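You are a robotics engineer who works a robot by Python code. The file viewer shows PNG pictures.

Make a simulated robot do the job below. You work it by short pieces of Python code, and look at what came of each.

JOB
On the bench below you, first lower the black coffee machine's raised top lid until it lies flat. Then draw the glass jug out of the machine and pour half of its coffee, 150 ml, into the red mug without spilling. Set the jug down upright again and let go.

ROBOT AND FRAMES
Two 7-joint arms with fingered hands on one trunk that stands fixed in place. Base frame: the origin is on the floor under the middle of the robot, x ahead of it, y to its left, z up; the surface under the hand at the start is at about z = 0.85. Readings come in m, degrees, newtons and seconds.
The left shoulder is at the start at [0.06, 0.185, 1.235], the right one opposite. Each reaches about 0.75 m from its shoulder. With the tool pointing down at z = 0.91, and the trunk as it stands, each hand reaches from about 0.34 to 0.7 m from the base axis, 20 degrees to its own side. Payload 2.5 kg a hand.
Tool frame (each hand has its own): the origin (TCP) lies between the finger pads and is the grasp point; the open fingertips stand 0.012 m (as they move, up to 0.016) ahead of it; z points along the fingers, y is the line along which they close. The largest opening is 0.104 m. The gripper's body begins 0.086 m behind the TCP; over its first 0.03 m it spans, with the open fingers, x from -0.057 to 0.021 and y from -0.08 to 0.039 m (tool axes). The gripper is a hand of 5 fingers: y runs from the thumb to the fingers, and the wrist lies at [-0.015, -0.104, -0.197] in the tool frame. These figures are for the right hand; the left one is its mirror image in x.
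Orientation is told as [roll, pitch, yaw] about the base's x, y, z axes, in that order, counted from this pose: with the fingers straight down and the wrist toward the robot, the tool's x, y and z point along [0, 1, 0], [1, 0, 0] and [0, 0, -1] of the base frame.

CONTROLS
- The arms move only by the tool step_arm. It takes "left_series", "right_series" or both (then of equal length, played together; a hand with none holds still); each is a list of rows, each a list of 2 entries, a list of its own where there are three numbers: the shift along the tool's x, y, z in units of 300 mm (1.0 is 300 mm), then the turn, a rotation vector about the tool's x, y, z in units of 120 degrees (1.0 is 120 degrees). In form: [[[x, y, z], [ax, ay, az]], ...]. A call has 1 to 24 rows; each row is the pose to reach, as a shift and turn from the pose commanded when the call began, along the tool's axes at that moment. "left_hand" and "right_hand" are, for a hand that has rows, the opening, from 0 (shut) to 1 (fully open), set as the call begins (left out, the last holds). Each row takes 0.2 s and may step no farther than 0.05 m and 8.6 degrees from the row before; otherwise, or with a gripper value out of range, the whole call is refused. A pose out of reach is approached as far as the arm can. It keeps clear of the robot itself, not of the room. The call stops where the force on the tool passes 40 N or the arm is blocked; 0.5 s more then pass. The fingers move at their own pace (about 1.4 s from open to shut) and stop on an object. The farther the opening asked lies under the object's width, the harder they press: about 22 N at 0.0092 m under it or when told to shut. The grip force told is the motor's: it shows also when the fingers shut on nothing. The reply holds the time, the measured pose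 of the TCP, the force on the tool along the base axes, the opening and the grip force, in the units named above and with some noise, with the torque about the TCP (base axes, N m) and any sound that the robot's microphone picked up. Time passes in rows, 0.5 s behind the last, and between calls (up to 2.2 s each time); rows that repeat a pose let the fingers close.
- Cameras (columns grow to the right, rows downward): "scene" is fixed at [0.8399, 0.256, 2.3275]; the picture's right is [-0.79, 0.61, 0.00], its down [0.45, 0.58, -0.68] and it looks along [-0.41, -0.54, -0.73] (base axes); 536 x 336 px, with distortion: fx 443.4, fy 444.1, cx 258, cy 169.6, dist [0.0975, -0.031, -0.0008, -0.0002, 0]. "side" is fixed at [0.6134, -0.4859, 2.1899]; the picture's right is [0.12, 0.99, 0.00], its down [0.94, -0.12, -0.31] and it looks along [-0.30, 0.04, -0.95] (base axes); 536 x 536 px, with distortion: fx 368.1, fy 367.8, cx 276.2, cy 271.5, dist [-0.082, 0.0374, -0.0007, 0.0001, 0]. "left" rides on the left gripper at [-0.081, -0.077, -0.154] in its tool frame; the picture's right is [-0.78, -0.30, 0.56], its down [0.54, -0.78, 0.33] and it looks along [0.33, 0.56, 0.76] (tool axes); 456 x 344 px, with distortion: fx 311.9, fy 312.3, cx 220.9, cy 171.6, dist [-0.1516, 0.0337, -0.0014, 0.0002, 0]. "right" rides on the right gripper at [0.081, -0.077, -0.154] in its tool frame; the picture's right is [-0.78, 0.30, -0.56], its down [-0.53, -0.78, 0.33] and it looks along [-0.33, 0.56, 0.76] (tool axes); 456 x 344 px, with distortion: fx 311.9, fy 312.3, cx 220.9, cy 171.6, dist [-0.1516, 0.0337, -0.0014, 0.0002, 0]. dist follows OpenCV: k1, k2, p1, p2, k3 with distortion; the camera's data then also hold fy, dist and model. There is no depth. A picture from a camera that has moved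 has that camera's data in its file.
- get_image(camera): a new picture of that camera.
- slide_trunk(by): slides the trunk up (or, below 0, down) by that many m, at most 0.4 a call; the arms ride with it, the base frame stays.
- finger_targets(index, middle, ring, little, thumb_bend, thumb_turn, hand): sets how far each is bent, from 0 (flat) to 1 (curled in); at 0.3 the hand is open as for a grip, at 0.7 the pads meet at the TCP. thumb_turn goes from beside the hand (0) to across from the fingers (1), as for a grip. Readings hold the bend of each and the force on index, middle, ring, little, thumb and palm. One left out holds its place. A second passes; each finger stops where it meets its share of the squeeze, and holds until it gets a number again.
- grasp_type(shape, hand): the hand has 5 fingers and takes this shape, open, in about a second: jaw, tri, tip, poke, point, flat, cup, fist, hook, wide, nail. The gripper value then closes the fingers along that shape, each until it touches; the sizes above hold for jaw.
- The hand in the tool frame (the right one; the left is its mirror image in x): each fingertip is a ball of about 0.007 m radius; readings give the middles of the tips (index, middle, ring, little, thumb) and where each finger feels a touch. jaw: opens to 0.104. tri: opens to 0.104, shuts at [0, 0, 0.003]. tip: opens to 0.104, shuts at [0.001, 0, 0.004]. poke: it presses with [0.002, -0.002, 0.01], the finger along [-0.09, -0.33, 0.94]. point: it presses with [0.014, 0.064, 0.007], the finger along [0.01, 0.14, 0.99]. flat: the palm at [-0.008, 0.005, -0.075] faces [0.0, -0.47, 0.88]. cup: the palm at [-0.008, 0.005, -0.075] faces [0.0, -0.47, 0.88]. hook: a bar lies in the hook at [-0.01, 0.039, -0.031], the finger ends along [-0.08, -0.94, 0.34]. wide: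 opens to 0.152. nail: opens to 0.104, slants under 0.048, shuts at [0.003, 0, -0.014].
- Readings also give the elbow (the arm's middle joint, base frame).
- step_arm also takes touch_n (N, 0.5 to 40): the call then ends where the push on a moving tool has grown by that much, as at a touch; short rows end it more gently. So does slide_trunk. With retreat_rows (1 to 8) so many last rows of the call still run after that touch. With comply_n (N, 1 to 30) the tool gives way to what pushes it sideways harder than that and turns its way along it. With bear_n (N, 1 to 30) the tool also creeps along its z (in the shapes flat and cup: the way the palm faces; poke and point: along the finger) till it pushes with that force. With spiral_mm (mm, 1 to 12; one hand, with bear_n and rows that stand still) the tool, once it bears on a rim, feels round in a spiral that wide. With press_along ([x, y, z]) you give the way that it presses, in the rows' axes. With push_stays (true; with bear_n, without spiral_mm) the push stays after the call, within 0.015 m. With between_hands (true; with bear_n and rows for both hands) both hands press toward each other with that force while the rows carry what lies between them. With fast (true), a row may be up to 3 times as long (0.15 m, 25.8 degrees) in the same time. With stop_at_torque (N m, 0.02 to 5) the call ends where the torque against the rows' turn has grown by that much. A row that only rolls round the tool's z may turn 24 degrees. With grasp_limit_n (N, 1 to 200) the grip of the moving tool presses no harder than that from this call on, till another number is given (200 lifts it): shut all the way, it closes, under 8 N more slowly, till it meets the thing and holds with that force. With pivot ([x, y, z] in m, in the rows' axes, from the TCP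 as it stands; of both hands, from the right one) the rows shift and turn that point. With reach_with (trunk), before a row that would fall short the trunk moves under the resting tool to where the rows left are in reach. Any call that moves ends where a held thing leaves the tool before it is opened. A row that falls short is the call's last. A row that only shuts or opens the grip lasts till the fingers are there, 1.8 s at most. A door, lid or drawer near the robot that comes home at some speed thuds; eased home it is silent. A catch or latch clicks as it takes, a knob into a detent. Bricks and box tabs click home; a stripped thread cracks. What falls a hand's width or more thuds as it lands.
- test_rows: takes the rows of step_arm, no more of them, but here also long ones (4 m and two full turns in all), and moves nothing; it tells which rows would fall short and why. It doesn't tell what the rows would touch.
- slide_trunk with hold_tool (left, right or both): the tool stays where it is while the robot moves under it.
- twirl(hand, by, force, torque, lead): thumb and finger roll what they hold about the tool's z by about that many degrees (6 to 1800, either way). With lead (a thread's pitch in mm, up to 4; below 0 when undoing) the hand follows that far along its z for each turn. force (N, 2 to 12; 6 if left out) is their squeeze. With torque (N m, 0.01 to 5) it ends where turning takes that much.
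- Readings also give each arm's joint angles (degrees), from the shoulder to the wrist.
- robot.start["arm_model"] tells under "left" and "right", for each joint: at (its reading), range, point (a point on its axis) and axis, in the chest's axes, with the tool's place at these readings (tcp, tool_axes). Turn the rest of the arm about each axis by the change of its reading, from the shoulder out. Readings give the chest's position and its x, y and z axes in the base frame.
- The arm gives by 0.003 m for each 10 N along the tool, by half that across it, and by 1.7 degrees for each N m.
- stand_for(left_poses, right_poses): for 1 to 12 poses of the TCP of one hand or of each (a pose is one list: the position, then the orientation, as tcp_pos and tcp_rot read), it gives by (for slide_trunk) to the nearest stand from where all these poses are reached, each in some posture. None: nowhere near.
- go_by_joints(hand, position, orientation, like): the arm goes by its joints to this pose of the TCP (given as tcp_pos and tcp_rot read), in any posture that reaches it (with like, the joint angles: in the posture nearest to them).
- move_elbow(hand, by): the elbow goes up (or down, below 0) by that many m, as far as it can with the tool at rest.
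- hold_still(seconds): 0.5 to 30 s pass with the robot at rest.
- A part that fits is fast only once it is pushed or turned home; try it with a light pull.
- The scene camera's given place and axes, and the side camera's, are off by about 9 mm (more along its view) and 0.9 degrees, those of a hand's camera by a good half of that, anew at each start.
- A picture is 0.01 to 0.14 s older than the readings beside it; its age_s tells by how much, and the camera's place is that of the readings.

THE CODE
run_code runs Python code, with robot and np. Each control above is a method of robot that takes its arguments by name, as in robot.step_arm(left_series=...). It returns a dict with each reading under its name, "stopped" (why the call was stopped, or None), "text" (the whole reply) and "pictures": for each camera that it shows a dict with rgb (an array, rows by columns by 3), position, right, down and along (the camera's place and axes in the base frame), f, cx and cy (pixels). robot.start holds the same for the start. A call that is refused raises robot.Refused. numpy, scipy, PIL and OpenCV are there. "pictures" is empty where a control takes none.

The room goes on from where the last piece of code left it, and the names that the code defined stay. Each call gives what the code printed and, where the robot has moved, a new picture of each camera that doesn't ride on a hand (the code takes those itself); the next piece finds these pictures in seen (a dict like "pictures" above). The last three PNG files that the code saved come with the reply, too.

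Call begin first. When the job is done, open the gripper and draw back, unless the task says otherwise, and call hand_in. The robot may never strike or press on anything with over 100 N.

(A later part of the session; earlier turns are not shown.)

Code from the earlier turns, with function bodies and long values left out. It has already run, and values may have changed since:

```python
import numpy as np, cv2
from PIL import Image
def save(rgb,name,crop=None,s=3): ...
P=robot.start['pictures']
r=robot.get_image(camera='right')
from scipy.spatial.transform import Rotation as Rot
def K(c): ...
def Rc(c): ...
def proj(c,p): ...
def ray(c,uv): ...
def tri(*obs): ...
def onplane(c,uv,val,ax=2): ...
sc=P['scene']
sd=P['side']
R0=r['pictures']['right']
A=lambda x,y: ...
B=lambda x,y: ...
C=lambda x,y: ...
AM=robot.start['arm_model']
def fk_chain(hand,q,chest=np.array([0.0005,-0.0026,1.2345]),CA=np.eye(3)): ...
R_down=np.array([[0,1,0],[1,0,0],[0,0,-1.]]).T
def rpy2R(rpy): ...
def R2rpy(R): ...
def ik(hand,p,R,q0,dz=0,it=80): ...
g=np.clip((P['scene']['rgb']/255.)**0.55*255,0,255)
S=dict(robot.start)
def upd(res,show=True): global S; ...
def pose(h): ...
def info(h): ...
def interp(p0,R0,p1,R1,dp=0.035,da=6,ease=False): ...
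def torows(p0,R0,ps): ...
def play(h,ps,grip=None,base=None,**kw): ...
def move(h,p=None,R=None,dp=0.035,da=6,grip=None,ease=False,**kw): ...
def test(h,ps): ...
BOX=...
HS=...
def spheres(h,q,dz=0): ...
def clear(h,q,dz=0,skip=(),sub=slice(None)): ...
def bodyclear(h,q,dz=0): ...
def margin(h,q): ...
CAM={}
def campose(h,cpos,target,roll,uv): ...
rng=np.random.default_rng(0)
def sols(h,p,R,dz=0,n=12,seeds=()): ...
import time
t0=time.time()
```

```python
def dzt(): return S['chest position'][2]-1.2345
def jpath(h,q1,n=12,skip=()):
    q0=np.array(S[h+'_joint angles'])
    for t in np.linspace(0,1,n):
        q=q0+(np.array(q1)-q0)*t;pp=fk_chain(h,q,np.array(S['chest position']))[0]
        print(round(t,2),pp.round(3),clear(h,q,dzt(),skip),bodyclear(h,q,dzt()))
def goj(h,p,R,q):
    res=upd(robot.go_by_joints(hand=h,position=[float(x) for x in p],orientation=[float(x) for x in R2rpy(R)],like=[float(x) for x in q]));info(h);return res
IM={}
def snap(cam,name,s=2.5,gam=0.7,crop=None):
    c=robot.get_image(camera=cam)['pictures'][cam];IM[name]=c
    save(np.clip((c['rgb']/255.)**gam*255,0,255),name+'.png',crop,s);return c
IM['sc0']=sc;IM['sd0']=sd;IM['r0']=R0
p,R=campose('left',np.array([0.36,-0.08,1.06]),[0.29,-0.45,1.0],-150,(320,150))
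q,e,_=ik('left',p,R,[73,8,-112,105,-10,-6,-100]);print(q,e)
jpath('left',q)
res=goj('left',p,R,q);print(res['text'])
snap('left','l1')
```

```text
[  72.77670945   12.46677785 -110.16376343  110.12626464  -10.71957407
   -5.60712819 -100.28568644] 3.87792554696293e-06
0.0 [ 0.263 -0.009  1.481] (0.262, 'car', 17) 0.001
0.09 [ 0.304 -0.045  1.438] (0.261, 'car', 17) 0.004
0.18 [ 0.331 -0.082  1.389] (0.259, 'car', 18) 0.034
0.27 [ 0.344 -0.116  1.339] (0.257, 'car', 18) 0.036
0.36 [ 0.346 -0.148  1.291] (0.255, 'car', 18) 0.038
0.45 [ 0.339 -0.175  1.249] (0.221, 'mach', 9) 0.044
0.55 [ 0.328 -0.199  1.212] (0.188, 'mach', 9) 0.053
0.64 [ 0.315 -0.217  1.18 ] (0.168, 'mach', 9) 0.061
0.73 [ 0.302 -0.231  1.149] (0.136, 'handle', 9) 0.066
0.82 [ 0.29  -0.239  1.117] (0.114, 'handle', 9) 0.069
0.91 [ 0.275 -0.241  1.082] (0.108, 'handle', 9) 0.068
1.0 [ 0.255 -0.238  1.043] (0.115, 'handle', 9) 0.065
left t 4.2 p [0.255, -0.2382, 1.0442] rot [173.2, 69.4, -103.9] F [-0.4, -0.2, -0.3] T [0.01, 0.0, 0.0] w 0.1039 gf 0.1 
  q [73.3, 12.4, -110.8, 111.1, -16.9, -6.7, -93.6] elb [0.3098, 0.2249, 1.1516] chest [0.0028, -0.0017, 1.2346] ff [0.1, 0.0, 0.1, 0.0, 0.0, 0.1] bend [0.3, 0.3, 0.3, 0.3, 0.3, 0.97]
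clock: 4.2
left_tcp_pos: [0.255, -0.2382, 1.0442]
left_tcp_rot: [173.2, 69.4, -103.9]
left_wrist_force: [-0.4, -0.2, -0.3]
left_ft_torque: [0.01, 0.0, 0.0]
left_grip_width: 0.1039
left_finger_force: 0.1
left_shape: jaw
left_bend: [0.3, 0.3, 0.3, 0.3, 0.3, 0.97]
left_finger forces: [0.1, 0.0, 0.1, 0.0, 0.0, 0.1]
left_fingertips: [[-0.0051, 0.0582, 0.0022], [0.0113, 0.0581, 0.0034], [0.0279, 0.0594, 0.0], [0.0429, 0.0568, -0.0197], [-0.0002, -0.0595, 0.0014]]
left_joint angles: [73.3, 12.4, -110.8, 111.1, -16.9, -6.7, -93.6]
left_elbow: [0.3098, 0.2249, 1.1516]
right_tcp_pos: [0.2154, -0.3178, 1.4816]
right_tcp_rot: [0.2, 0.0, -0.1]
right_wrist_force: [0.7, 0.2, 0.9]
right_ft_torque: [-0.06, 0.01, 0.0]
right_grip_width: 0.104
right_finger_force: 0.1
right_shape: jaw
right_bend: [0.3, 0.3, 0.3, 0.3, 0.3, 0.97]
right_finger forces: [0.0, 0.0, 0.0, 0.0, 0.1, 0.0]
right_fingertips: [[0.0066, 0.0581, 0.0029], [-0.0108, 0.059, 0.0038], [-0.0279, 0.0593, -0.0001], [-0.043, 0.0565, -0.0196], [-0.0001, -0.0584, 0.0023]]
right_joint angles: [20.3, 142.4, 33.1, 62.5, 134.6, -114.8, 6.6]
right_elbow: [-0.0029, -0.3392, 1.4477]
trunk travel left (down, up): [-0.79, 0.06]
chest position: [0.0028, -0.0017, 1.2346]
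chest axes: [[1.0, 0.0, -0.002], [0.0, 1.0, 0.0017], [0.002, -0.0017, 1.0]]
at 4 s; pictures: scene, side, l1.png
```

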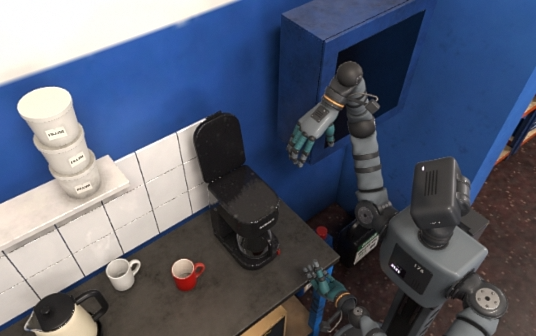

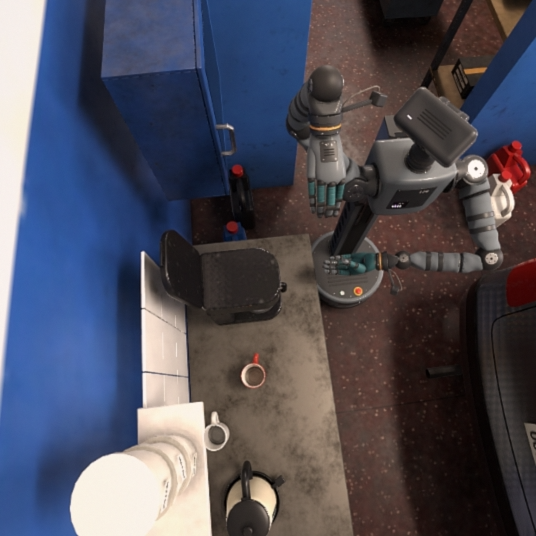

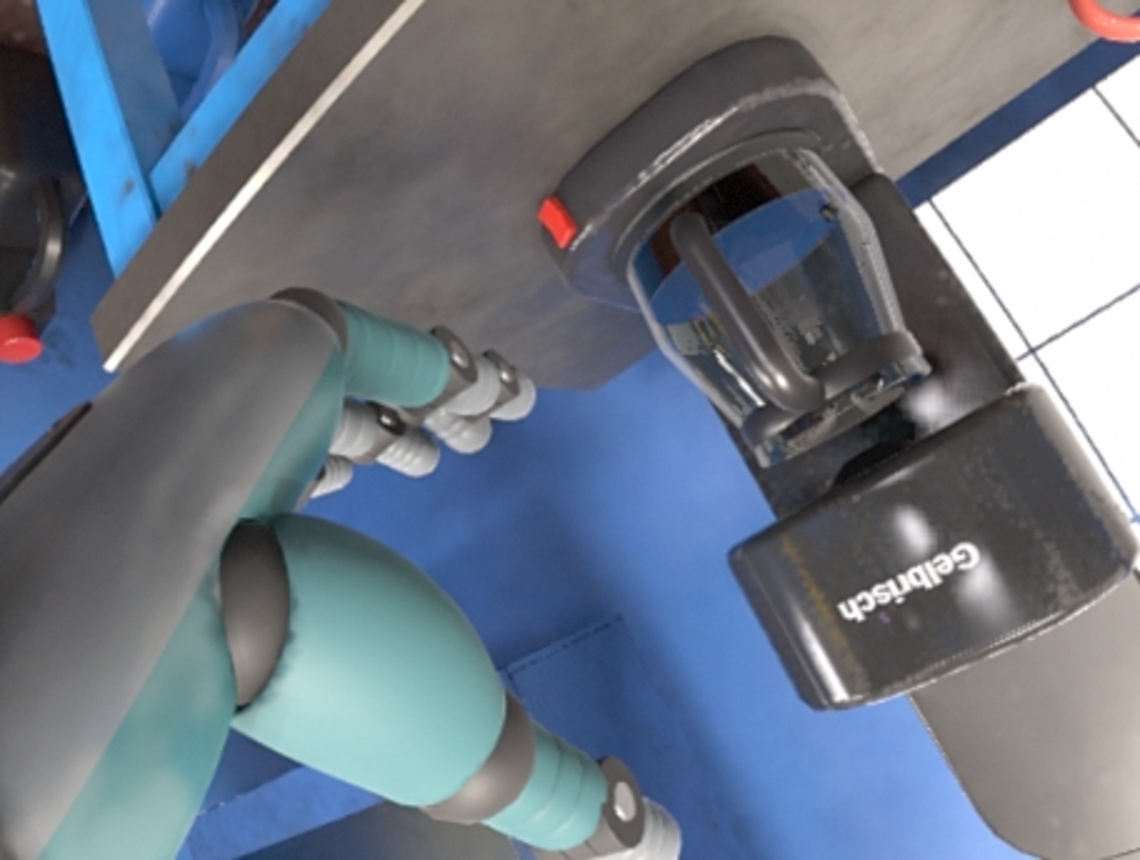

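```python
def virt(name,target,f=1500,W=1000,H=900,gam=0.65,up=(0,0,1.),out=None,marks=None):
    c=IM[name];o=np.array(c['position'],float);z=np.array(target,float)-o;z/=np.linalg.norm(z)
    x=np.cross(z,np.array(up,float));x/=np.linalg.norm(x);y=np.cross(z,x)
    v=dict(position=o,right=x,down=y,along=z,f=f,fy=f,cx=W/2,cy=H/2,dist=np.zeros(5))
    m1,m2=cv2.initUndistortRectifyMap(K(c),np.array(c['dist'],float),Rc(v)@Rc(c).T,K(v),(W,H),cv2.CV_32FC1)
    im=cv2.remap(np.ascontiguousarray(c['rgb']).astype(np.uint8),m1,m2,cv2.INTER_CUBIC)
    im=np.clip((im/255.)**gam*255,0,255).astype(np.uint8);v['rgb']=im.copy()
    if marks is not None:
        for u in proj(v,marks):
            if np.abs(u).max()<1e4: cv2.circle(im,(int(round(u[0])),int(round(u[1]))),2,(0,255,0),-1)
    Image.fromarray(im).save((out or name+'v')+'.png');IM[name+'v']=v;return v
def shot(cam,name):
    c=robot.get_image(camera=cam)['pictures'][cam];IM[name]=c;return c
virt('l1',[0.29,-0.45,0.99],1150)
for cp in ([0.52,-0.27,1.0],[0.56,-0.33,1.02],[0.16,-0.15,1.0]):
  for roll in range(-180,180,30):
    p,R=campose('left',np.array(cp),[0.29,-0.45,0.97],roll,(320,150))
    ss=sols('left',p,R,n=4,seeds=[S['left_joint angles']])
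    ss=sorted(ss,key=lambda q:-min(margin('left',q),500*bodyclear('left',q)))
    if ss: print(cp,roll,p.round(3),R2rpy(R).round(),[(q.round().tolist(),margin('left',q),clear('left',q),bodyclear('left',q)) for q in ss[:1]])
```

```text
[0.16, -0.15, 1.0] -180 [ 0.177 -0.337  1.03 ] [ 121.   52. -113.] [([30.0, -18.0, -107.0, 99.0, -29.0, -57.0, -83.0], 4.6, (0.049, 'mach', 9), -0.05)]
[0.16, -0.15, 1.0] -150 [ 0.162 -0.34   0.995] [174.  66. -69.] [([34.0, -22.0, -119.0, 90.0, -36.0, -62.0, -94.0], 1.3, (0.054, 'mach', 9), -0.05)]
[0.16, -0.15, 1.0] -120 [ 0.165 -0.335  0.957] [-129.   53.  -22.] [([37.0, -23.0, -128.0, 82.0, -41.0, -65.0, -108.0], 0.0, (0.014, 'bench', 8), -0.04)]
[0.16, -0.15, 1.0] -90 [ 0.185 -0.323  0.926] [-104.   30.   -8.] [([42.0, -23.0, -136.0, 76.0, -44.0, -68.0, -123.0], 0.0, (-0.009, 'bench', 8), -0.029)]
[0.16, -0.15, 1.0] -60 [ 0.217 -0.308  0.911] [-89.   4.  -6.] [([51.0, -23.0, -143.0, 75.0, -45.0, -71.0, -140.0], 0.0, (0.004, 'bench', 8), -0.014)]
[0.16, -0.15, 1.0] -30 [ 0.252 -0.293  0.915] [-73. -22. -11.] [([62.0, -23.0, -147.0, 79.0, -44.0, -73.0, -159.0], 0.0, (0.031, 'bench', 11), 0.003)]
[0.16, -0.15, 1.0] 0 [ 0.281 -0.283  0.938] [-49. -44. -28.] [([56.0, -5.0, -124.0, 86.0, 118.0, 53.0, -20.0], 18.0, (0.038, 'bench', 11), 0.004)]
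[0.16, -0.15, 1.0] 30 [ 0.297 -0.28   0.973] [ -5. -55. -65.] [([43.0, 5.0, -97.0, 95.0, -62.0, -28.0, 108.0], 27.6, (0.061, 'handle', 9), 0.003)]
[0.16, -0.15, 1.0] 60 [ 0.294 -0.285  1.012] [  40.  -46. -104.] [([43.0, 3.0, -92.0, 103.0, -35.0, -26.0, 50.0], 26.2, (0.05, 'handle', 9), 0.003)]
[0.16, -0.15, 1.0] 90 [ 0.274 -0.296  1.042] [  66.  -24. -121.] [([15.0, -7.0, -70.0, 108.0, 9.0, -33.0, -53.0], 16.0, (0.047, 'handle', 9), -0.037)]
[0.16, -0.15, 1.0] 120 [ 0.242 -0.312  1.057] [  82.    2. -127.] [([41.0, -9.0, -94.0, 109.0, -14.0, -46.0, -32.0], 13.6, (0.05, 'mach', 10), -0.025)]
[0.16, -0.15, 1.0] 150 [ 0.206 -0.327  1.053] [  97.   28. -126.] [([26.0, -14.0, -95.0, 106.0, -19.0, -50.0, -72.0], 8.7, (0.041, 'mach', 10), -0.05)]
at 4 s; pictures: l1v.png
```

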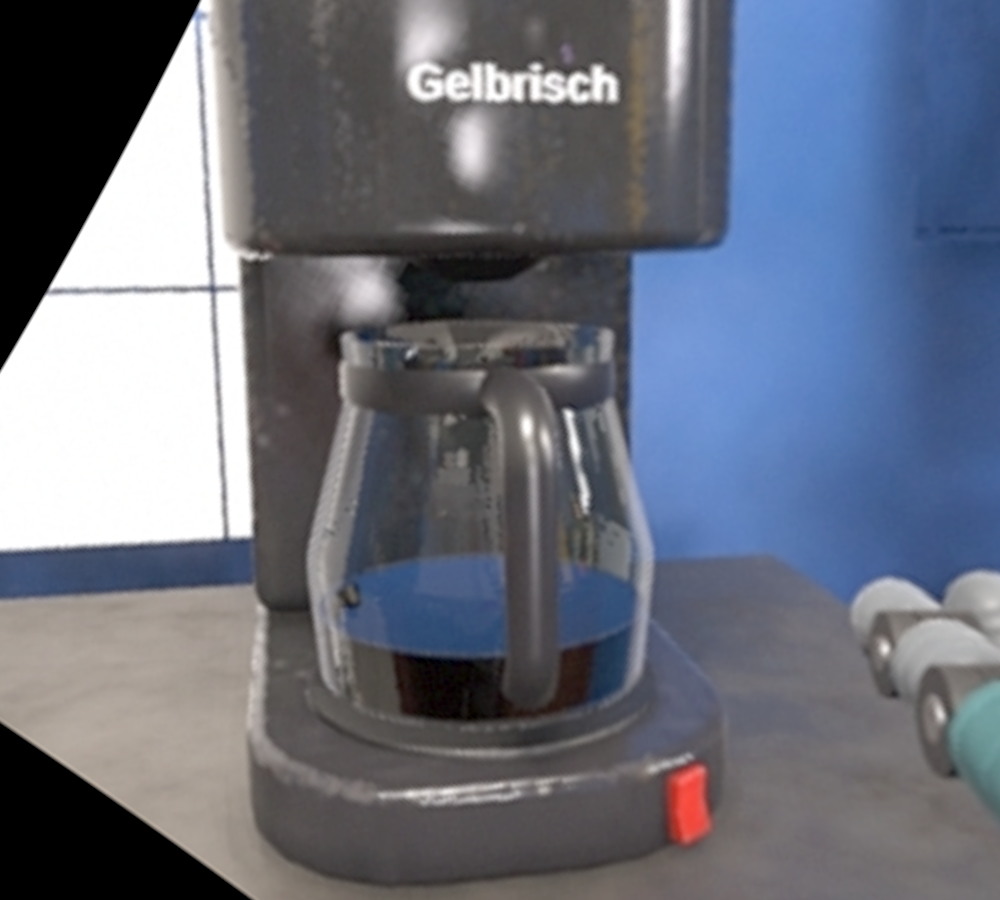

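```python
def findview(h,cp,target,uvs,rolls=range(-180,180,30),dz=0,skip=(),top=5,n=2):
    out=[]
    for uv in uvs:
        for roll in rolls:
            p,R=campose(h,np.array(cp),target,roll,uv)
            for q in sols(h,p,R,dz,n=n,seeds=[S[h+'_joint angles']]):
                sc_=min(margin(h,q)/15,(bodyclear(h,q,dz)+0.01)/0.04,clear(h,q,dz,skip)[0]/0.04)
                out.append((min(sc_,1)-np.abs(q-S[h+'_joint angles']).max()/600,uv,roll,p,R,q))
    out.sort(key=lambda a:-a[0])
    for a in out[:top]: print(round(a[0],2),a[1],a[2],a[3].round(3),R2rpy(a[4]).round(),a[5].round(),margin(h,a[5]),clear(h,a[5],dz,skip),bodyclear(h,a[5],dz))
    return out
for cp in([0.46,-0.17,1.0],[0.48,-0.2,1.02]):
    print(cp);o=findview('left',cp,[0.29,-0.45,0.97],[(320,150),(380,170),(280,70),(370,260)])
print('right')
for cp in([0.03,-0.38,0.99],[0.55,-0.40,1.02]):
    print(cp);o=findview('right',cp,[0.29,-0.45,0.97],[(130,150),(80,170),(160,70)],n=4)
```

```text
[0.46, -0.17, 1.0]
0.91 (280, 70) -180 [ 0.34  -0.297  1.074] [ 133.   40. -152.] [ 66.  -7. -98.  58.  -2.  50. -78.] 16.4 (0.053, 'handle', 9) 0.03
0.87 (380, 170) -150 [ 0.295 -0.26   0.971] [ 170.   74. -134.] [  67.   -7. -108.   54.  -20.   54. -103.] 15.7 (0.049, 'bench', 7) 0.029
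0.85 (280, 70) -180 [ 0.34  -0.297  1.074] [ 133.   40. -152.] [ 65.  -6. -95.  58.  -6.  50. -76.] 16.5 (0.053, 'handle', 9) 0.028
0.85 (380, 170) -150 [ 0.295 -0.26   0.971] [ 170.   74. -134.] [  65.   -7. -103.   54.  -26.   55. -100.] 16.3 (0.049, 'bench', 7) 0.028
0.82 (320, 150) -180 [ 0.317 -0.292  1.03 ] [ 121.   52. -168.] [  75.   -9. -110.   57.   -2.   51.  -76.] 13.8 (0.071, 'handle', 9) 0.033
[0.48, -0.2, 1.02]
0.32 (320, 150) -150 [ 0.316 -0.294  1.003] [ 174.   70. -130.] [ 59. -16. -84.  37. -43.  66. -96.] 6.7 (0.06, 'handle', 9) 0.01
0.3 (320, 150) -150 [ 0.316 -0.294  1.003] [ 174.   70. -130.] [  66.  -17. -103.   37.  -18.   62. -103.] 6.3 (0.06, 'handle', 9) 0.017
0.28 (280, 70) -180 [ 0.344 -0.318  1.083] [ 130.   44. -160.] [  71.  -17. -102.   40.   -1.   63.  -75.] 6.0 (0.039, 'handle', 9) 0.022
0.22 (380, 170) -150 [ 0.308 -0.27   0.98 ] [ 167.   77. -144.] [  70.  -18. -110.   35.  -19.   68. -103.] 5.2 (0.055, 'bench', 7) 0.019
0.22 (280, 70) -150 [ 0.316 -0.29   1.053] [ 173.   54. -132.] [  61.  -18.  -92.   33.  -16.   72. -106.] 5.2 (0.054, 'handle', 9) 0.011
right
[0.03, -0.38, 0.99]
0.47 (80, 170) 150 [ 0.214 -0.34   0.968] [-172.   72.   -6.] [-11.  84. -93. 132. -78. -96. -41.] 12.3 (0.038, 'bench', 7) 0.1
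0.16 (160, 70) 120 [ 0.213 -0.33   0.99 ] [143.  44. -41.] [-46.  70. -50. 115. -97. -97. -65.] 18.1 (0.022, 'handle', 9) 0.122
0.16 (160, 70) 120 [ 0.213 -0.33   0.99 ] [143.  44. -41.] [-52.  68. -41. 115. -99. -93. -65.] 13.6 (0.022, 'handle', 9) 0.122
0.14 (130, 150) 150 [ 0.218 -0.359  0.99 ] [-174.   64.  -14.] [ -31.   82.  -70.  131.  -78. -100.  -42.] 13.1 (0.02, 'handle', 9) 0.098
0.14 (130, 150) 150 [ 0.218 -0.359  0.99 ] [-174.   64.  -14.] [142.  99. 119. 131. 101.  99. 138.] 13.1 (0.02, 'handle', 9) 0.098
[0.55, -0.4, 1.02]
at 4 s; pictures: none, as the robot has not moved
```

```python
p,R=campose('left',np.array([0.46,-0.17,1.0]),[0.29,-0.45,0.97],-180,(320,150))
ps=interp(*pose('left'),p,R);print(test('left',ps))
play('left',ps);info('left');robot.hold_still(seconds=0.5)
shot('left','l2');virt('l2',[0.29,-0.45,0.97],1150)
p,R=campose('left',np.array([0.28,-0.10,1.0]),[0.29,-0.45,0.97],-180,(320,150))
q,e,_=ik('left',p,R,S['left_joint angles']);print(p,q,e,clear('left',q),bodyclear('left',q))
ps=interp(*pose('left'),p,R);print(test('left',ps))
```

```text
every row is in reach
left fingertips at the last pose, as now bent (base frame): [[0.286, -0.304, 0.981], [0.273, -0.299, 0.99], [0.26, -0.289, 0.996], [0.254, -0.266, 1.001], [0.352, -0.286, 1.076]]
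left t 5.8 p [0.3164, -0.2923, 1.0316] rot [120.2, 52.0, -168.8] F [0.2, -0.7, -0.2] T [0.03, 0.0, 0.0] w 0.1039 gf 0.0 
  q [73.9, -8.4, -107.8, 58.5, -6.1, 51.1, -74.0] elb [0.3144, 0.1268, 1.1544] chest [0.0035, -0.0031, 1.2347] ff [0.0, 0.1, 0.0, 0.1, 0.1, 0.0] bend [0.3, 0.3, 0.3, 0.3, 0.3, 0.97]
[ 0.22656695 -0.2798904   1.03107352] [  56.57378477    3.15844657 -105.76885936  110.97161373  -11.91979904
  -25.05243613  -79.19444487] 9.391623516121513e-07 (0.09, 'handle', 9) 0.021
every row is in reach
left fingertips at the last pose, as now bent (base frame): [[0.208, -0.308, 0.98], [0.194, -0.311, 0.989], [0.178, -0.31, 0.996], [0.16, -0.293, 1.0], [0.253, -0.256, 1.075]]
at 6 s; pictures: scene, side, l2v.png
```

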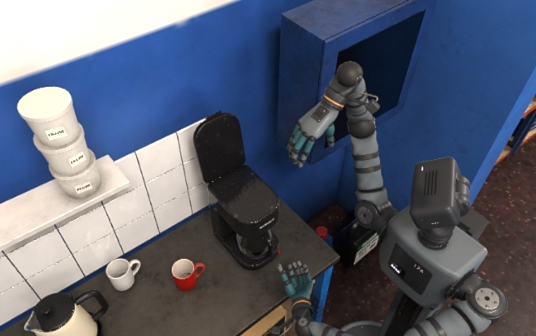

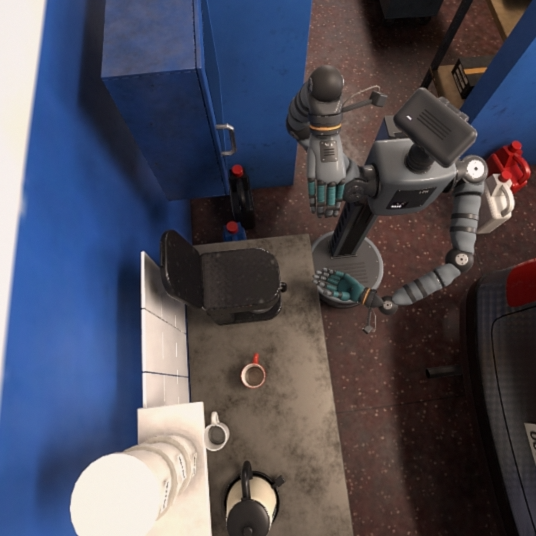

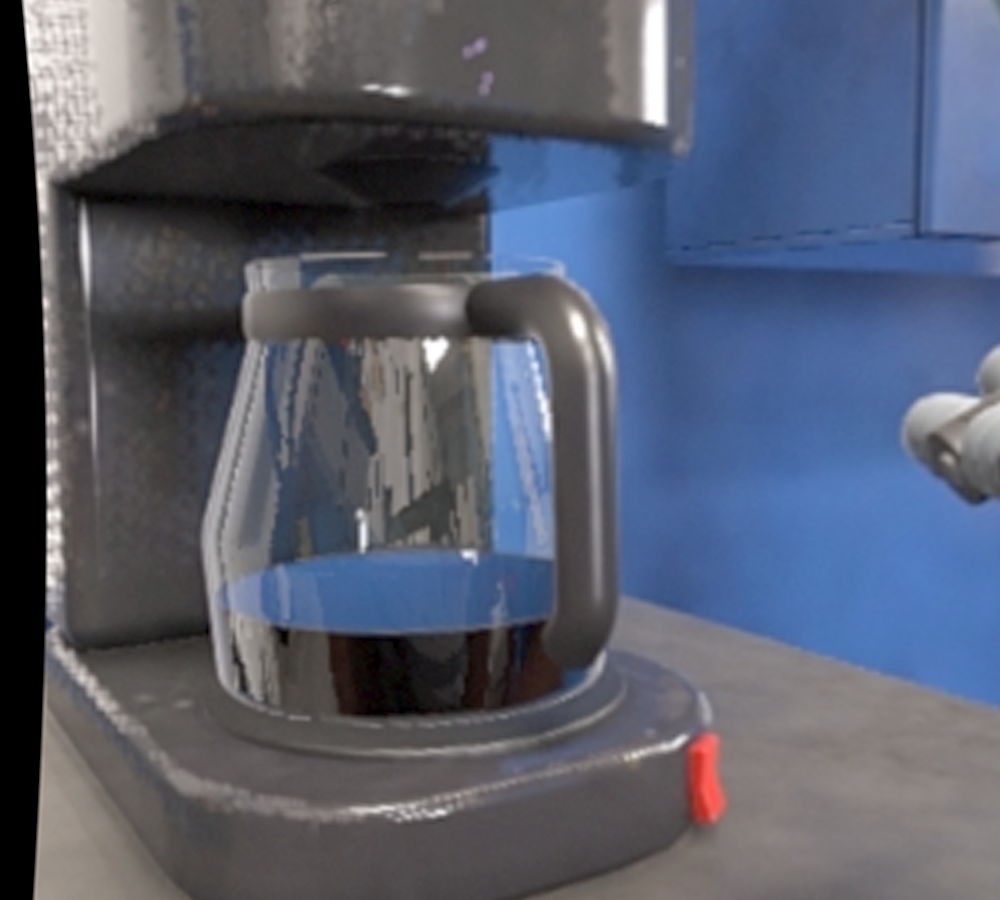

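```python
play('left',ps);info('left');robot.hold_still(seconds=0.5)
shot('left','l3');virt('l3',[0.29,-0.45,0.97],1250)
virt('sd0',[0.29,-0.45,0.97],4500,up=(-1,0,0))
virt('sc0',[0.29,-0.45,0.97],5500,gam=.5)
```

```text
left t 8.0 p [0.2282, -0.2788, 1.0292] rot [121.2, 51.7, -134.4] F [0.4, 0.6, -0.2] T [-0.03, -0.03, 0.04] w 0.1039 gf 0.1 
  q [57.4, 3.1, -106.9, 111.2, -15.2, -25.6, -75.6] elb [0.2852, 0.1797, 1.0837] chest [0.0015, -0.0008, 1.2343] ff [0.0, 0.0, 0.0, 0.1, 0.0, 0.1] bend [0.3, 0.3, 0.3, 0.3, 0.3, 0.97]
at 9 s; pictures: scene, side, l3v.png, sd0v.png, sc0v.png
```

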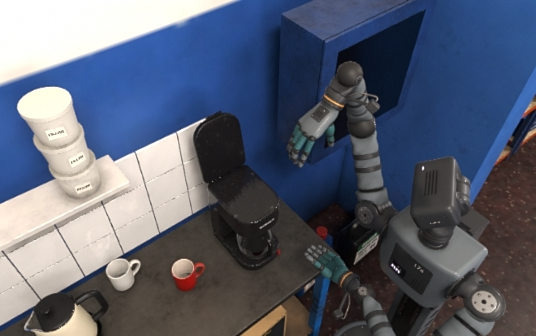

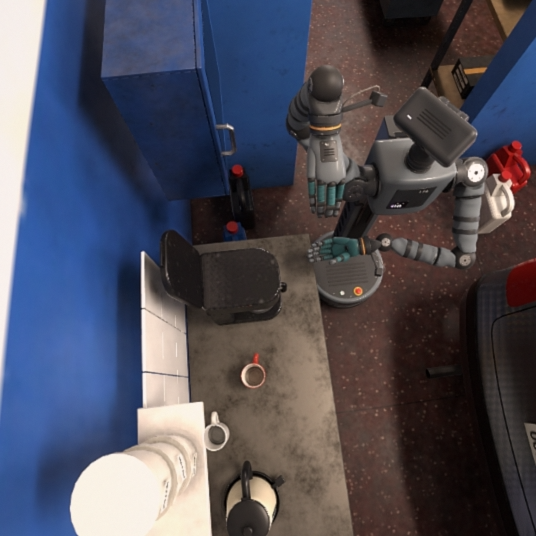

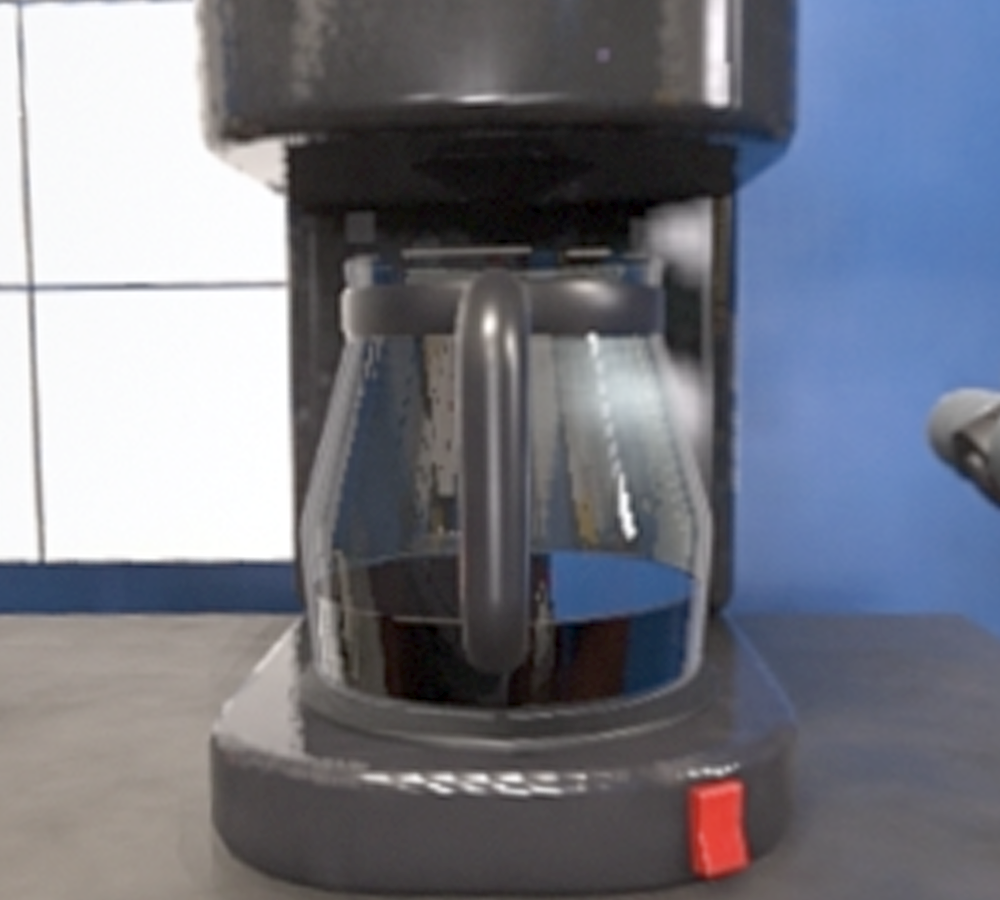

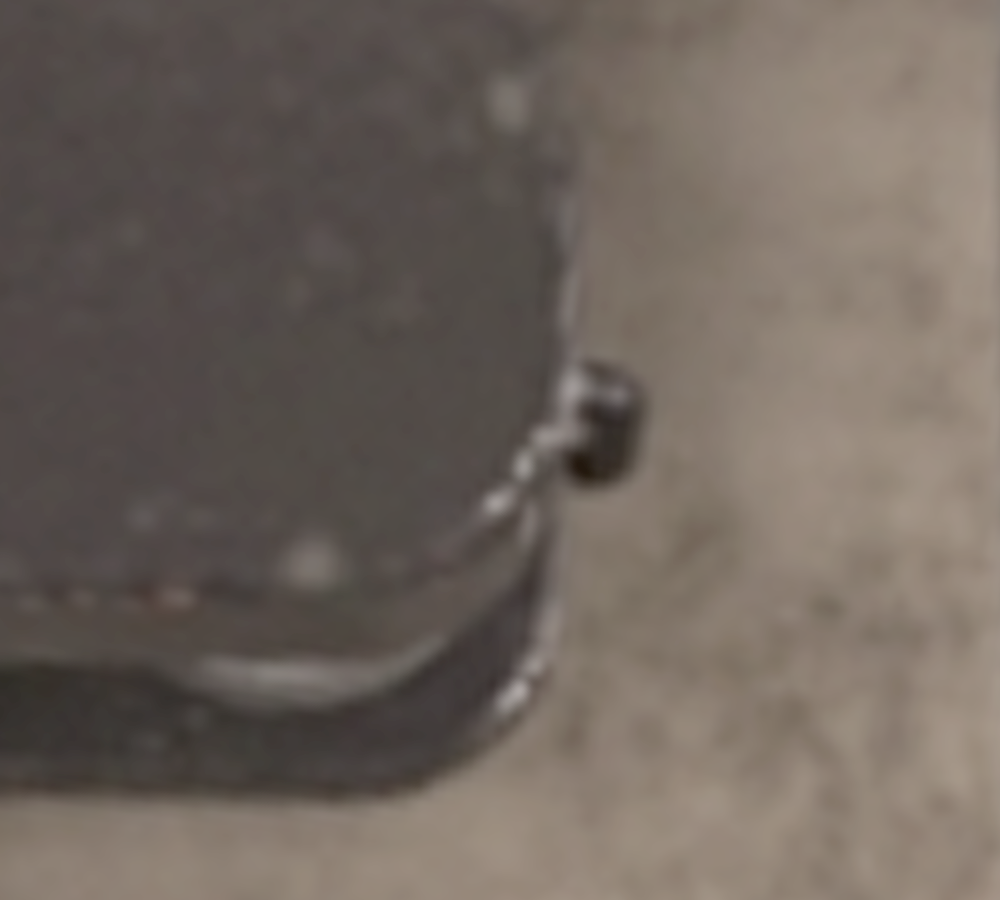

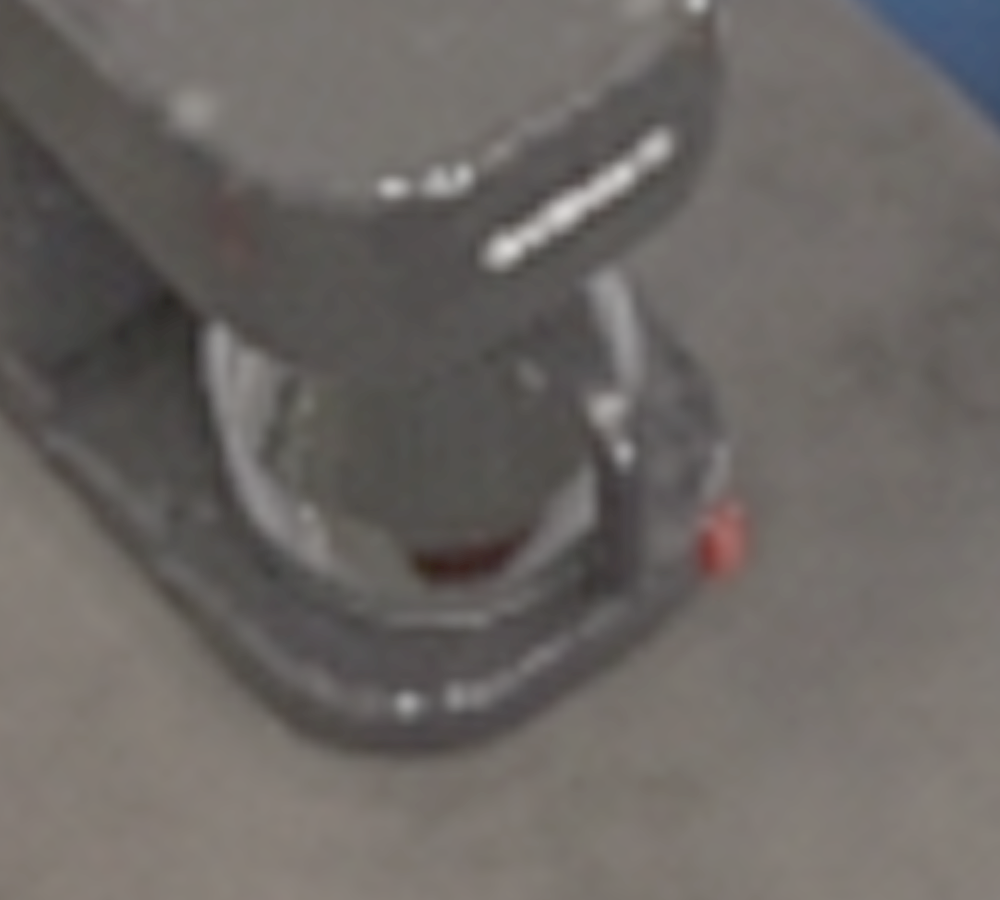

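```python
L1,L2,L3=IM['l1v'],IM['l2v'],IM['l3v']
print('switch',tri((L1,(689,804)),(L2,(707,778)),(L3,(720,829))), tri((L2,(707,778)),(L3,(720,829))))
print('handle mid',tri((L1,(532,575)),(L2,(586,490)),(L3,(496,485))),tri((L2,(586,490)),(L3,(496,485))))
print('handle bottom',tri((L1,(529,707)),(L2,(574,668)),(L3,(496,672))))
print('collar c',tri((L1,(477,372)),(L2,(407,312)),(L3,(503,308))))
print('rim c',tri((L1,(477,335)),(L2,(405,264)),(L3,(503,262))))
print('belly c',tri((L1,(481,555)),(L2,(407,537)),(L3,(506,521))))
print('coffee c',tri((L1,(484,608)),(L2,(410,590)),(L3,(508,585))))
print('drip',tri((L1,(470,279)),(L2,(405,208)),(L3,(503,207))))
print('purple',tri((L2,(486,80)),(L3,(603,54))))
yj=-0.502
for n,u in dict(rimL=(346,262),rimR=(661,262),colL=(342,310),colR=(664,310),belL=(300,521),belR=(712,521),botL=(315,672),botR=(697,672),cofL=(313,585),cofR=(700,585),plL=(300,700),plR=(712,695)).items(): print(n,onplane(L3,u,yj,1))
for n,u in dict(hL=(461,485),hR=(531,485),htop=(495,268),hbot=(496,672)).items(): print(n,onplane(L3,u,-0.405,1))
for n,u in dict(head=(500,125),basetop=(500,780),basebot=(500,893)).items(): print(n,onplane(L3,u,-0.427,1))
for n,u in dict(hin=(553,490),hout=(619,490),ht=(520,277),hb=(520,335),root=(470,305),tip=(543,640),bot=(574,668)).items(): print(n,onplane(L2,u,0.288,0))
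```

```text
switch (array([ 0.2295, -0.4276,  0.8691]), [0.0012, 0.0005, 0.0008]) (array([ 0.2302, -0.4275,  0.8694]), [0.0003, 0.0003])
handle mid (array([ 0.2897, -0.4061,  0.9625]), [0.0032, 0.0015, 0.0022]) (array([ 0.2899, -0.4081,  0.9637]), [0.0008, 0.0008])
handle bottom (array([ 0.2892, -0.4126,  0.9154]), [0.0016, 0.0008, 0.001])
collar c (array([ 0.2899, -0.5063,  1.0108]), [0.0017, 0.0009, 0.0012])
rim c (array([ 0.29  , -0.5066,  1.0255]), [0.0023, 0.0013, 0.0013])
belly c (array([ 0.2888, -0.5089,  0.9387]), [0.0024, 0.0025, 0.0032])
coffee c (array([ 0.2881, -0.5076,  0.9187]), [0.0032, 0.0015, 0.0021])
drip (array([ 0.2905, -0.5081,  1.0443]), [0.0004, 0.0004, 0.0001])
purple (array([ 0.2584, -0.5104,  1.0908]), [0.0023, 0.0023])
rimL [ 0.3409 -0.502   1.0264]
rimR [ 0.2401 -0.502   1.0262]
colL [ 0.3423 -0.502   1.011 ]
colR [ 0.239 -0.502  1.011]
belL [ 0.3568 -0.502   0.9425]
belR [ 0.2228 -0.502   0.943 ]
botL [ 0.3524 -0.502   0.8924]
botR [ 0.227  -0.502   0.8933]
cofL [ 0.3527 -0.502   0.9214]
cofR [ 0.2264 -0.502   0.9221]
plL [ 0.3575 -0.502   0.883 ]
plR [ 0.222  -0.502   0.8857]
hL [ 0.2984 -0.405   0.9648]
hR [ 0.2811 -0.405   0.9649]
htop [ 0.29   -0.405   1.0179]
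hbot [ 0.2898 -0.405   0.918 ]
head [ 0.2894 -0.427   1.056 ]
basetop [ 0.2894 -0.427   0.8828]
basebot [ 0.2894 -0.427   0.8514]
hin [ 0.288  -0.4259  0.9609]
hout [ 0.288  -0.3968  0.964 ]
ht [ 0.288  -0.4427  1.0185]
hb [ 0.288  -0.4426  1.0026]
root [ 0.288  -0.4704  1.0117]
tip [ 0.288  -0.4305  0.9188]
bot [ 0.288  -0.4157  0.9145]
at 9 s; pictures: none, as the robot has not moved
```

```python
for cp in([0.46,-0.16,1.22],[0.42,-0.17,1.32]):
    print(cp);o=findview('left',cp,[0.28,-0.69,1.3],[(320,150),(370,170)],top=3)
print('right')
for cp in([0.07,-0.53,1.45],[0.08,-0.55,1.50],[0.1,-0.5,1.35]):
    print(cp);o=findview('right',cp,[0.28,-0.70,1.33],[(130,150),(80,170),(160,70)],n=4)
```

```text
[0.46, -0.16, 1.22]
0.92 (320, 150) -150 [ 0.335 -0.299  1.255] [ 175.   52. -110.] [ 84.   0. -86.  83. -13.  24. -80.] 23.5 (0.093, 'mach', 9) 0.052
0.91 (370, 170) -120 [ 0.336 -0.301  1.189] [-133.   50.  -68.] [  76.   -1.  -85.   78.  -33.   28. -100.] 22.2 (0.076, 'mach', 9) 0.047
0.91 (320, 150) -120 [ 0.337 -0.305  1.217] [-142.   43.  -73.] [  67.   -4.  -75.   77.  -39.   28. -101.] 19.2 (0.069, 'mach', 9) 0.036
[0.42, -0.17, 1.32]
0.93 (370, 170) -90 [ 0.343 -0.319  1.23 ] [-99.  32. -40.] [  95.   -3.  -93.   80.  -37.   15. -109.] 20.2 (0.07, 'mach', 10) 0.048
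0.93 (320, 150) -120 [ 0.308 -0.32   1.286] [-132.   51.  -63.] [101.  -2. -93.  88. -16.  11. -92.] 20.9 (0.093, 'mach', 10) 0.047
0.92 (320, 150) -90 [ 0.331 -0.325  1.255] [-107.   28.  -48.] [  83.   -5.  -81.   78.  -45.   19. -111.] 17.8 (0.069, 'mach', 10) 0.044
right
[0.07, -0.53, 1.45]
0.73 (80, 170) -150 [ 0.244 -0.605  1.445] [-77.  33.  39.] [  43.  107.   26.   74.   83. -100. -111.] 15.4 (0.037, 'cab', 21) 0.159
0.73 (160, 70) 90 [ 0.23  -0.545  1.35 ] [ 96.  41. -90.] [111. 133. -52. 118.  85. -75. 139.] 14.2 (0.045, 'cab', 26) 0.131
0.71 (130, 150) -150 [ 0.23  -0.63   1.439] [-77.  36.  30.] [  45.  109.   20.   75.   78.  -98. -109.] 17.2 (0.036, 'cab', 21) 0.157
0.7 (80, 170) -150 [ 0.244 -0.605  1.445] [-77.  33.  39.] [  51.  122.   -2.   74.  104.  -83. -112.] 24.6 (0.036, 'cab', 24) 0.143
0.64 (130, 150) 120 [ 0.229 -0.574  1.357] [ 100.   63. -110.] [144.   1.  68. 117. -83. -74.  56.] 23.6 (0.04, 'lid', 9) 0.042
[0.08, -0.55, 1.5]
0.78 (80, 170) -150 [ 0.254 -0.616  1.463] [-65.  34.  48.] [  17.  123.   33.   44.   99. -100. -123.] 15.3 (0.066, 'cab', 24) 0.139
0.78 (80, 170) -150 [ 0.254 -0.616  1.463] [-65.  34.  48.] [  19.  125.   26.   44.  104.  -98. -123.] 17.3 (0.064, 'cab', 24) 0.137
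0.66 (130, 150) -180 [ 0.249 -0.61   1.439] [-68.  64.  54.] [  33.  117.   19.   71.   87. -101. -136.] 13.5 (0.049, 'cab', 21) 0.148
0.66 (160, 70) -120 [ 0.187 -0.703  1.472] [-62.  21.  12.] [   5.  132.   23.   16.   98.  -86. -109.] 14.3 (0.034, 'lid', 9) 0.127
0.65 (80, 170) 150 [ 0.239 -0.561  1.397] [-13.  78. 130.] [ 51. 131. -12.  87. -72.  93.  19.] 16.0 (0.061, 'cab', 24) 0.13
[0.1, -0.5, 1.35]
0.82 (130, 150) -180 [ 0.259 -0.597  1.383] [-121.   51.   -3.] [  86.  123.  -45.  120.   59.  -69. -101.] 23.7 (0.041, 'lid', 9) 0.147
0.76 (80, 170) 150 [ 0.276 -0.567  1.328] [-172.   72.  -39.] [  81.  132.  -52.  129.   60.  -62. -122.] 14.6 (0.06, 'lid', 9) 0.133
0.75 (80, 170) 150 [ 0.276 -0.567  1.328] [-172.   72.  -39.] [  87.  129.  -54.  129.   60.  -67. -125.] 14.6 (0.058, 'cab', 21) 0.138
0.69 (130, 150) 150 [ 0.269 -0.585  1.35 ] [-174.   64.  -47.] [  83.  129.  -55.  129.   47.  -65. -116.] 14.9 (0.036, 'lid', 9) 0.138
0.66 (160, 70) 150 [ 0.268 -0.573  1.396] [-174.   49.  -44.] [  83.  131.  -57.  131.   31.  -54. -105.] 12.7 (0.04, 'lid', 9) 0.134
at 9 s; pictures: none, as the robot has not moved
```

```python
p,R=campose('left',np.array([0.47,-0.16,1.22]),[0.28,-0.62,1.25],-170,(330,160))
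ps=interp(*pose('left'),p,R);print(test('left',ps))
play('left',ps);info('left');robot.hold_still(seconds=0.5)
shot('left','l4');virt('l4',[0.28,-0.6,1.25],1250)
virt('sd0',[0.28,-0.6,1.25],2400,up=(-1,0,0),gam=.5)
virt('sc0',[0.28,-0.62,1.25],3400,gam=.5)
```

```text
every row is in reach
left fingertips at the last pose, as now bent (base frame): [[0.314, -0.318, 1.211], [0.299, -0.314, 1.217], [0.285, -0.305, 1.221], [0.276, -0.282, 1.22], [0.367, -0.275, 1.307]]
left t 10.6 p [0.3366, -0.2969, 1.2592] rot [140.3, 53.5, -145.3] F [-1.0, -0.3, -0.1] T [-0.02, 0.0, -0.02] w 0.1039 gf 0.0 
  q [97.3, 0.0, -93.6, 78.4, -0.7, 36.5, -62.0] elb [0.328, 0.1669, 1.2691] chest [0.0016, -0.0024, 1.2344] ff [0.1, 0.1, 0.0, 0.0, 0.0, 0.1] bend [0.3, 0.3, 0.3, 0.3, 0.3, 0.97]
at 11 s; pictures: scene, side, l4v.png, sd0v.png, sc0v.png
```

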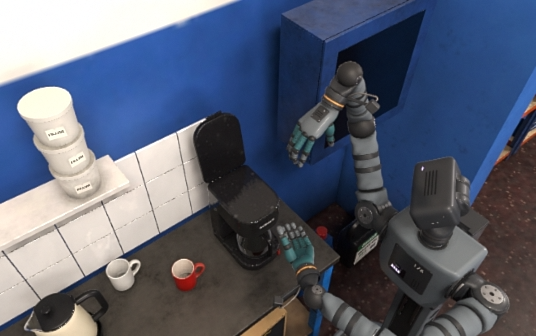

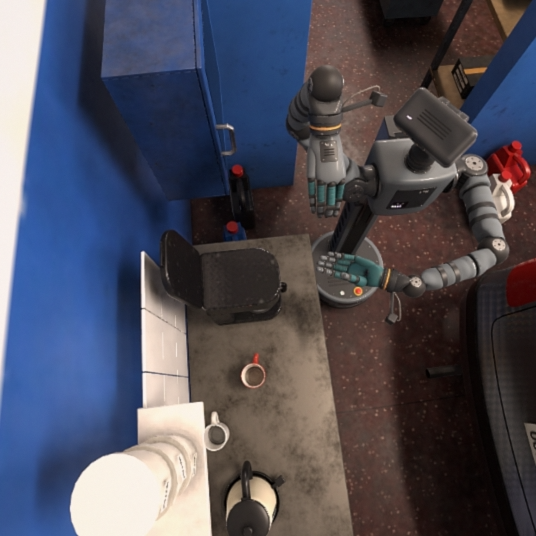

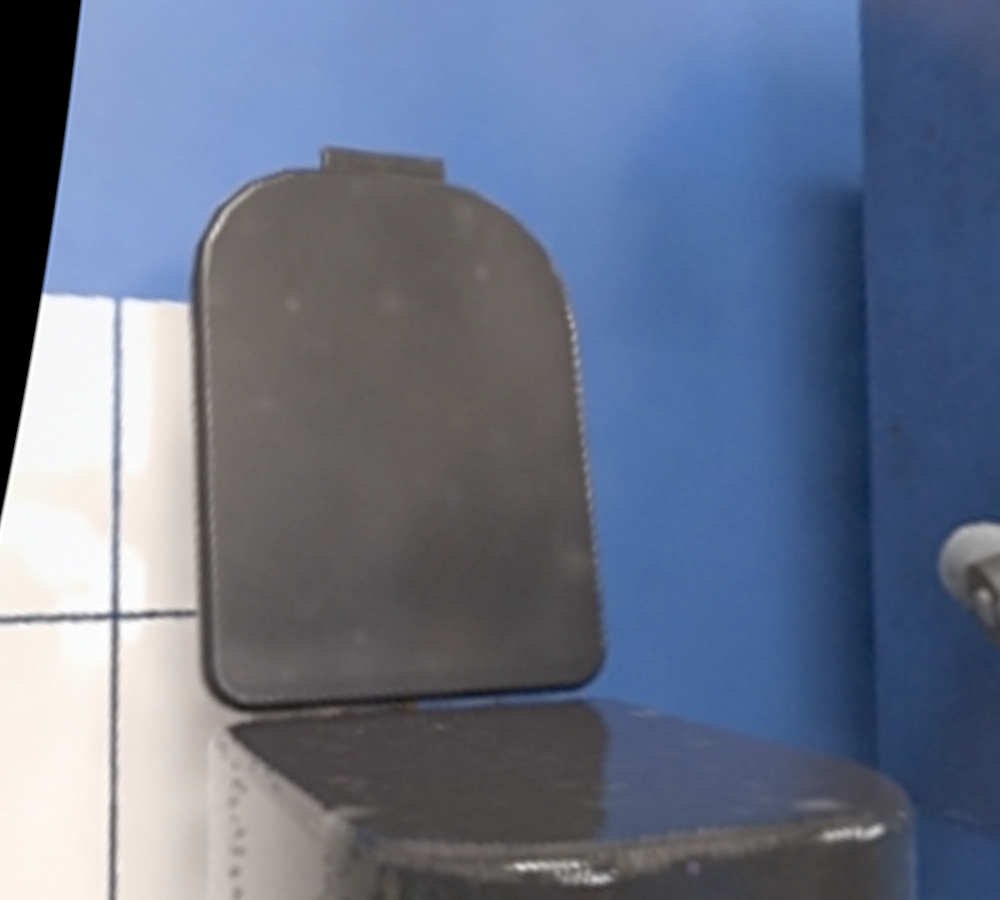

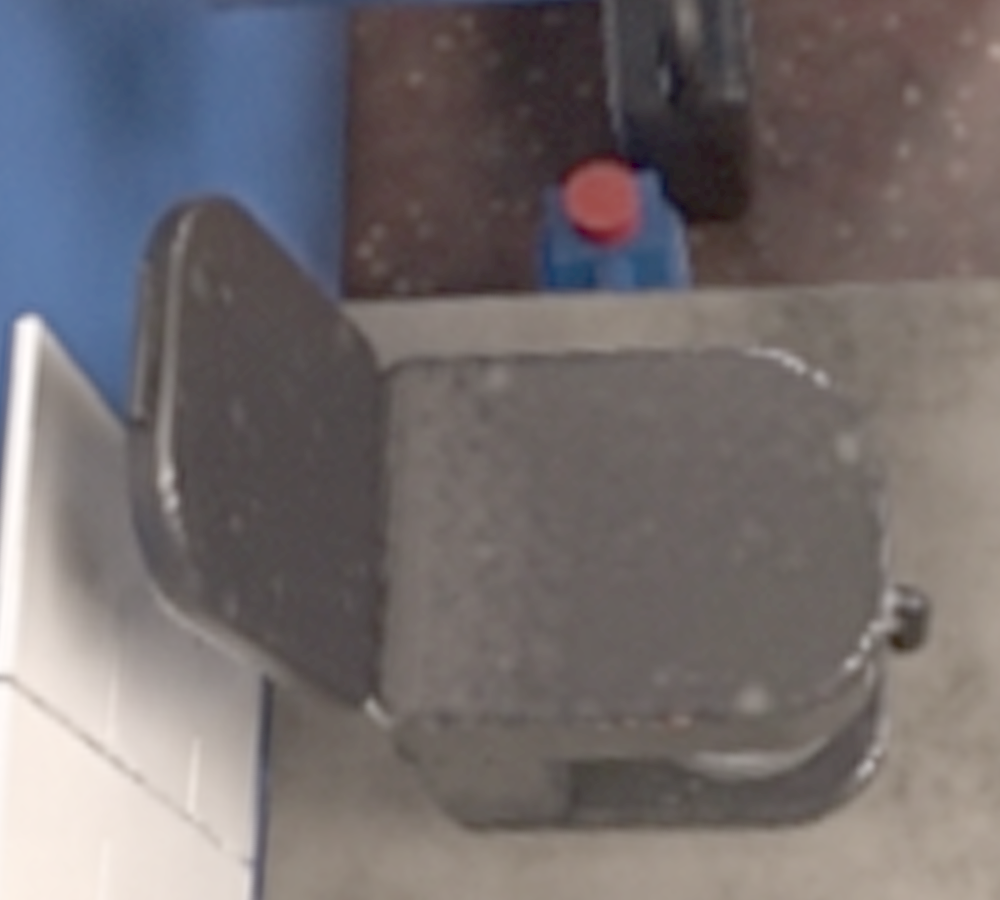

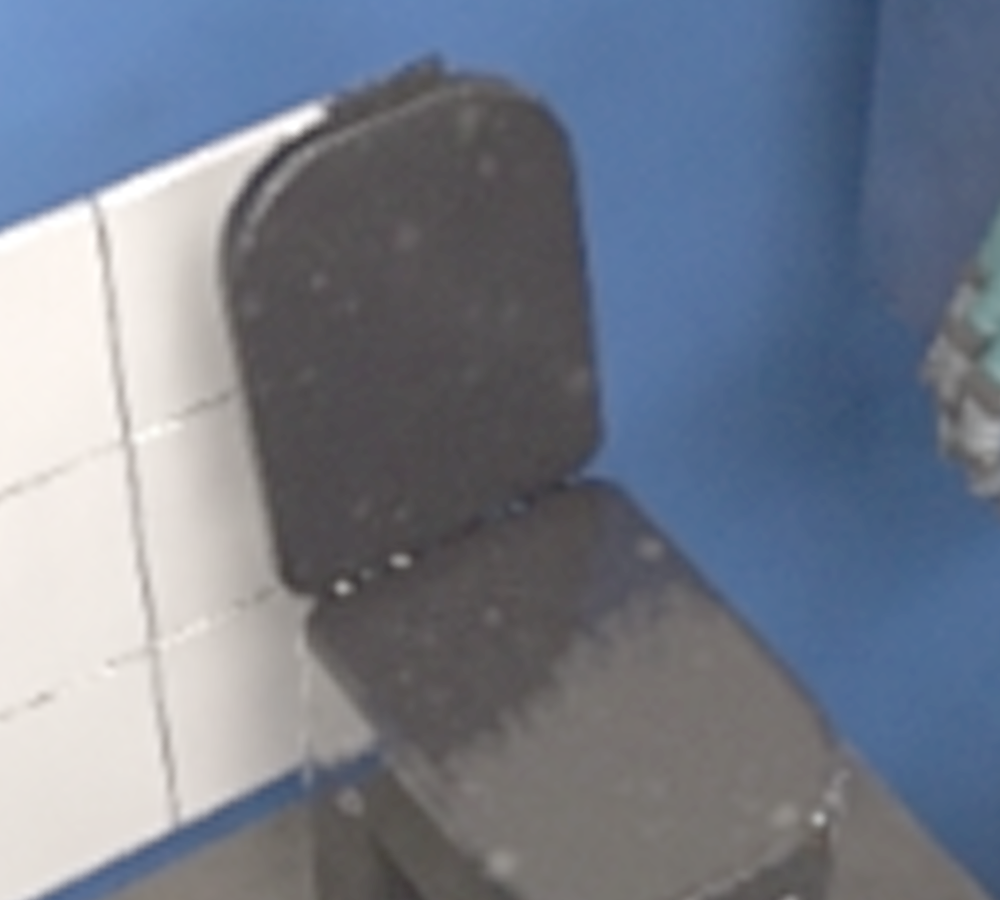

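```python
p,R=campose('left',np.array([0.29,-0.14,1.2]),[0.28,-0.62,1.25],-170,(330,160))
q,e,_=ik('left',p,R,S['left_joint angles']);print(p,q,e,clear('left',q),bodyclear('left',q))
ps=interp(*pose('left'),p,R);print(test('left',ps))
play('left',ps);info('left');robot.hold_still(seconds=0.5)
shot('left','l5');virt('l5',[0.28,-0.6,1.25],1250)
```

```text
[ 0.21650125 -0.30906863  1.24685019] [ 96.8133288   -5.9988458  -93.63505918 117.8584178    0.17666408
 -30.30814086 -60.59335489] 5.094406240132562e-06 (0.083, 'mach', 9) 0.026
every row is in reach
left fingertips at the last pose, as now bent (base frame): [[0.205, -0.34, 1.201], [0.189, -0.341, 1.207], [0.172, -0.338, 1.211], [0.156, -0.32, 1.209], [0.238, -0.276, 1.293]]
left t 12.5 p [0.2195, -0.3065, 1.2447] rot [142.4, 51.0, -122.1] F [0.8, -0.1, 0.1] T [-0.01, 0.01, 0.02] w 0.1039 gf 0.0 
  q [95.1, -5.3, -93.3, 119.2, 0.6, -31.3, -62.8] elb [0.3227, 0.1388, 1.2592] chest [0.003, -0.0029, 1.2358] ff [0.0, 0.1, 0.0, 0.0, 0.0, 0.0] bend [0.3, 0.3, 0.3, 0.3, 0.3, 0.97]
at 13 s; pictures: scene, side, l5v.png
```

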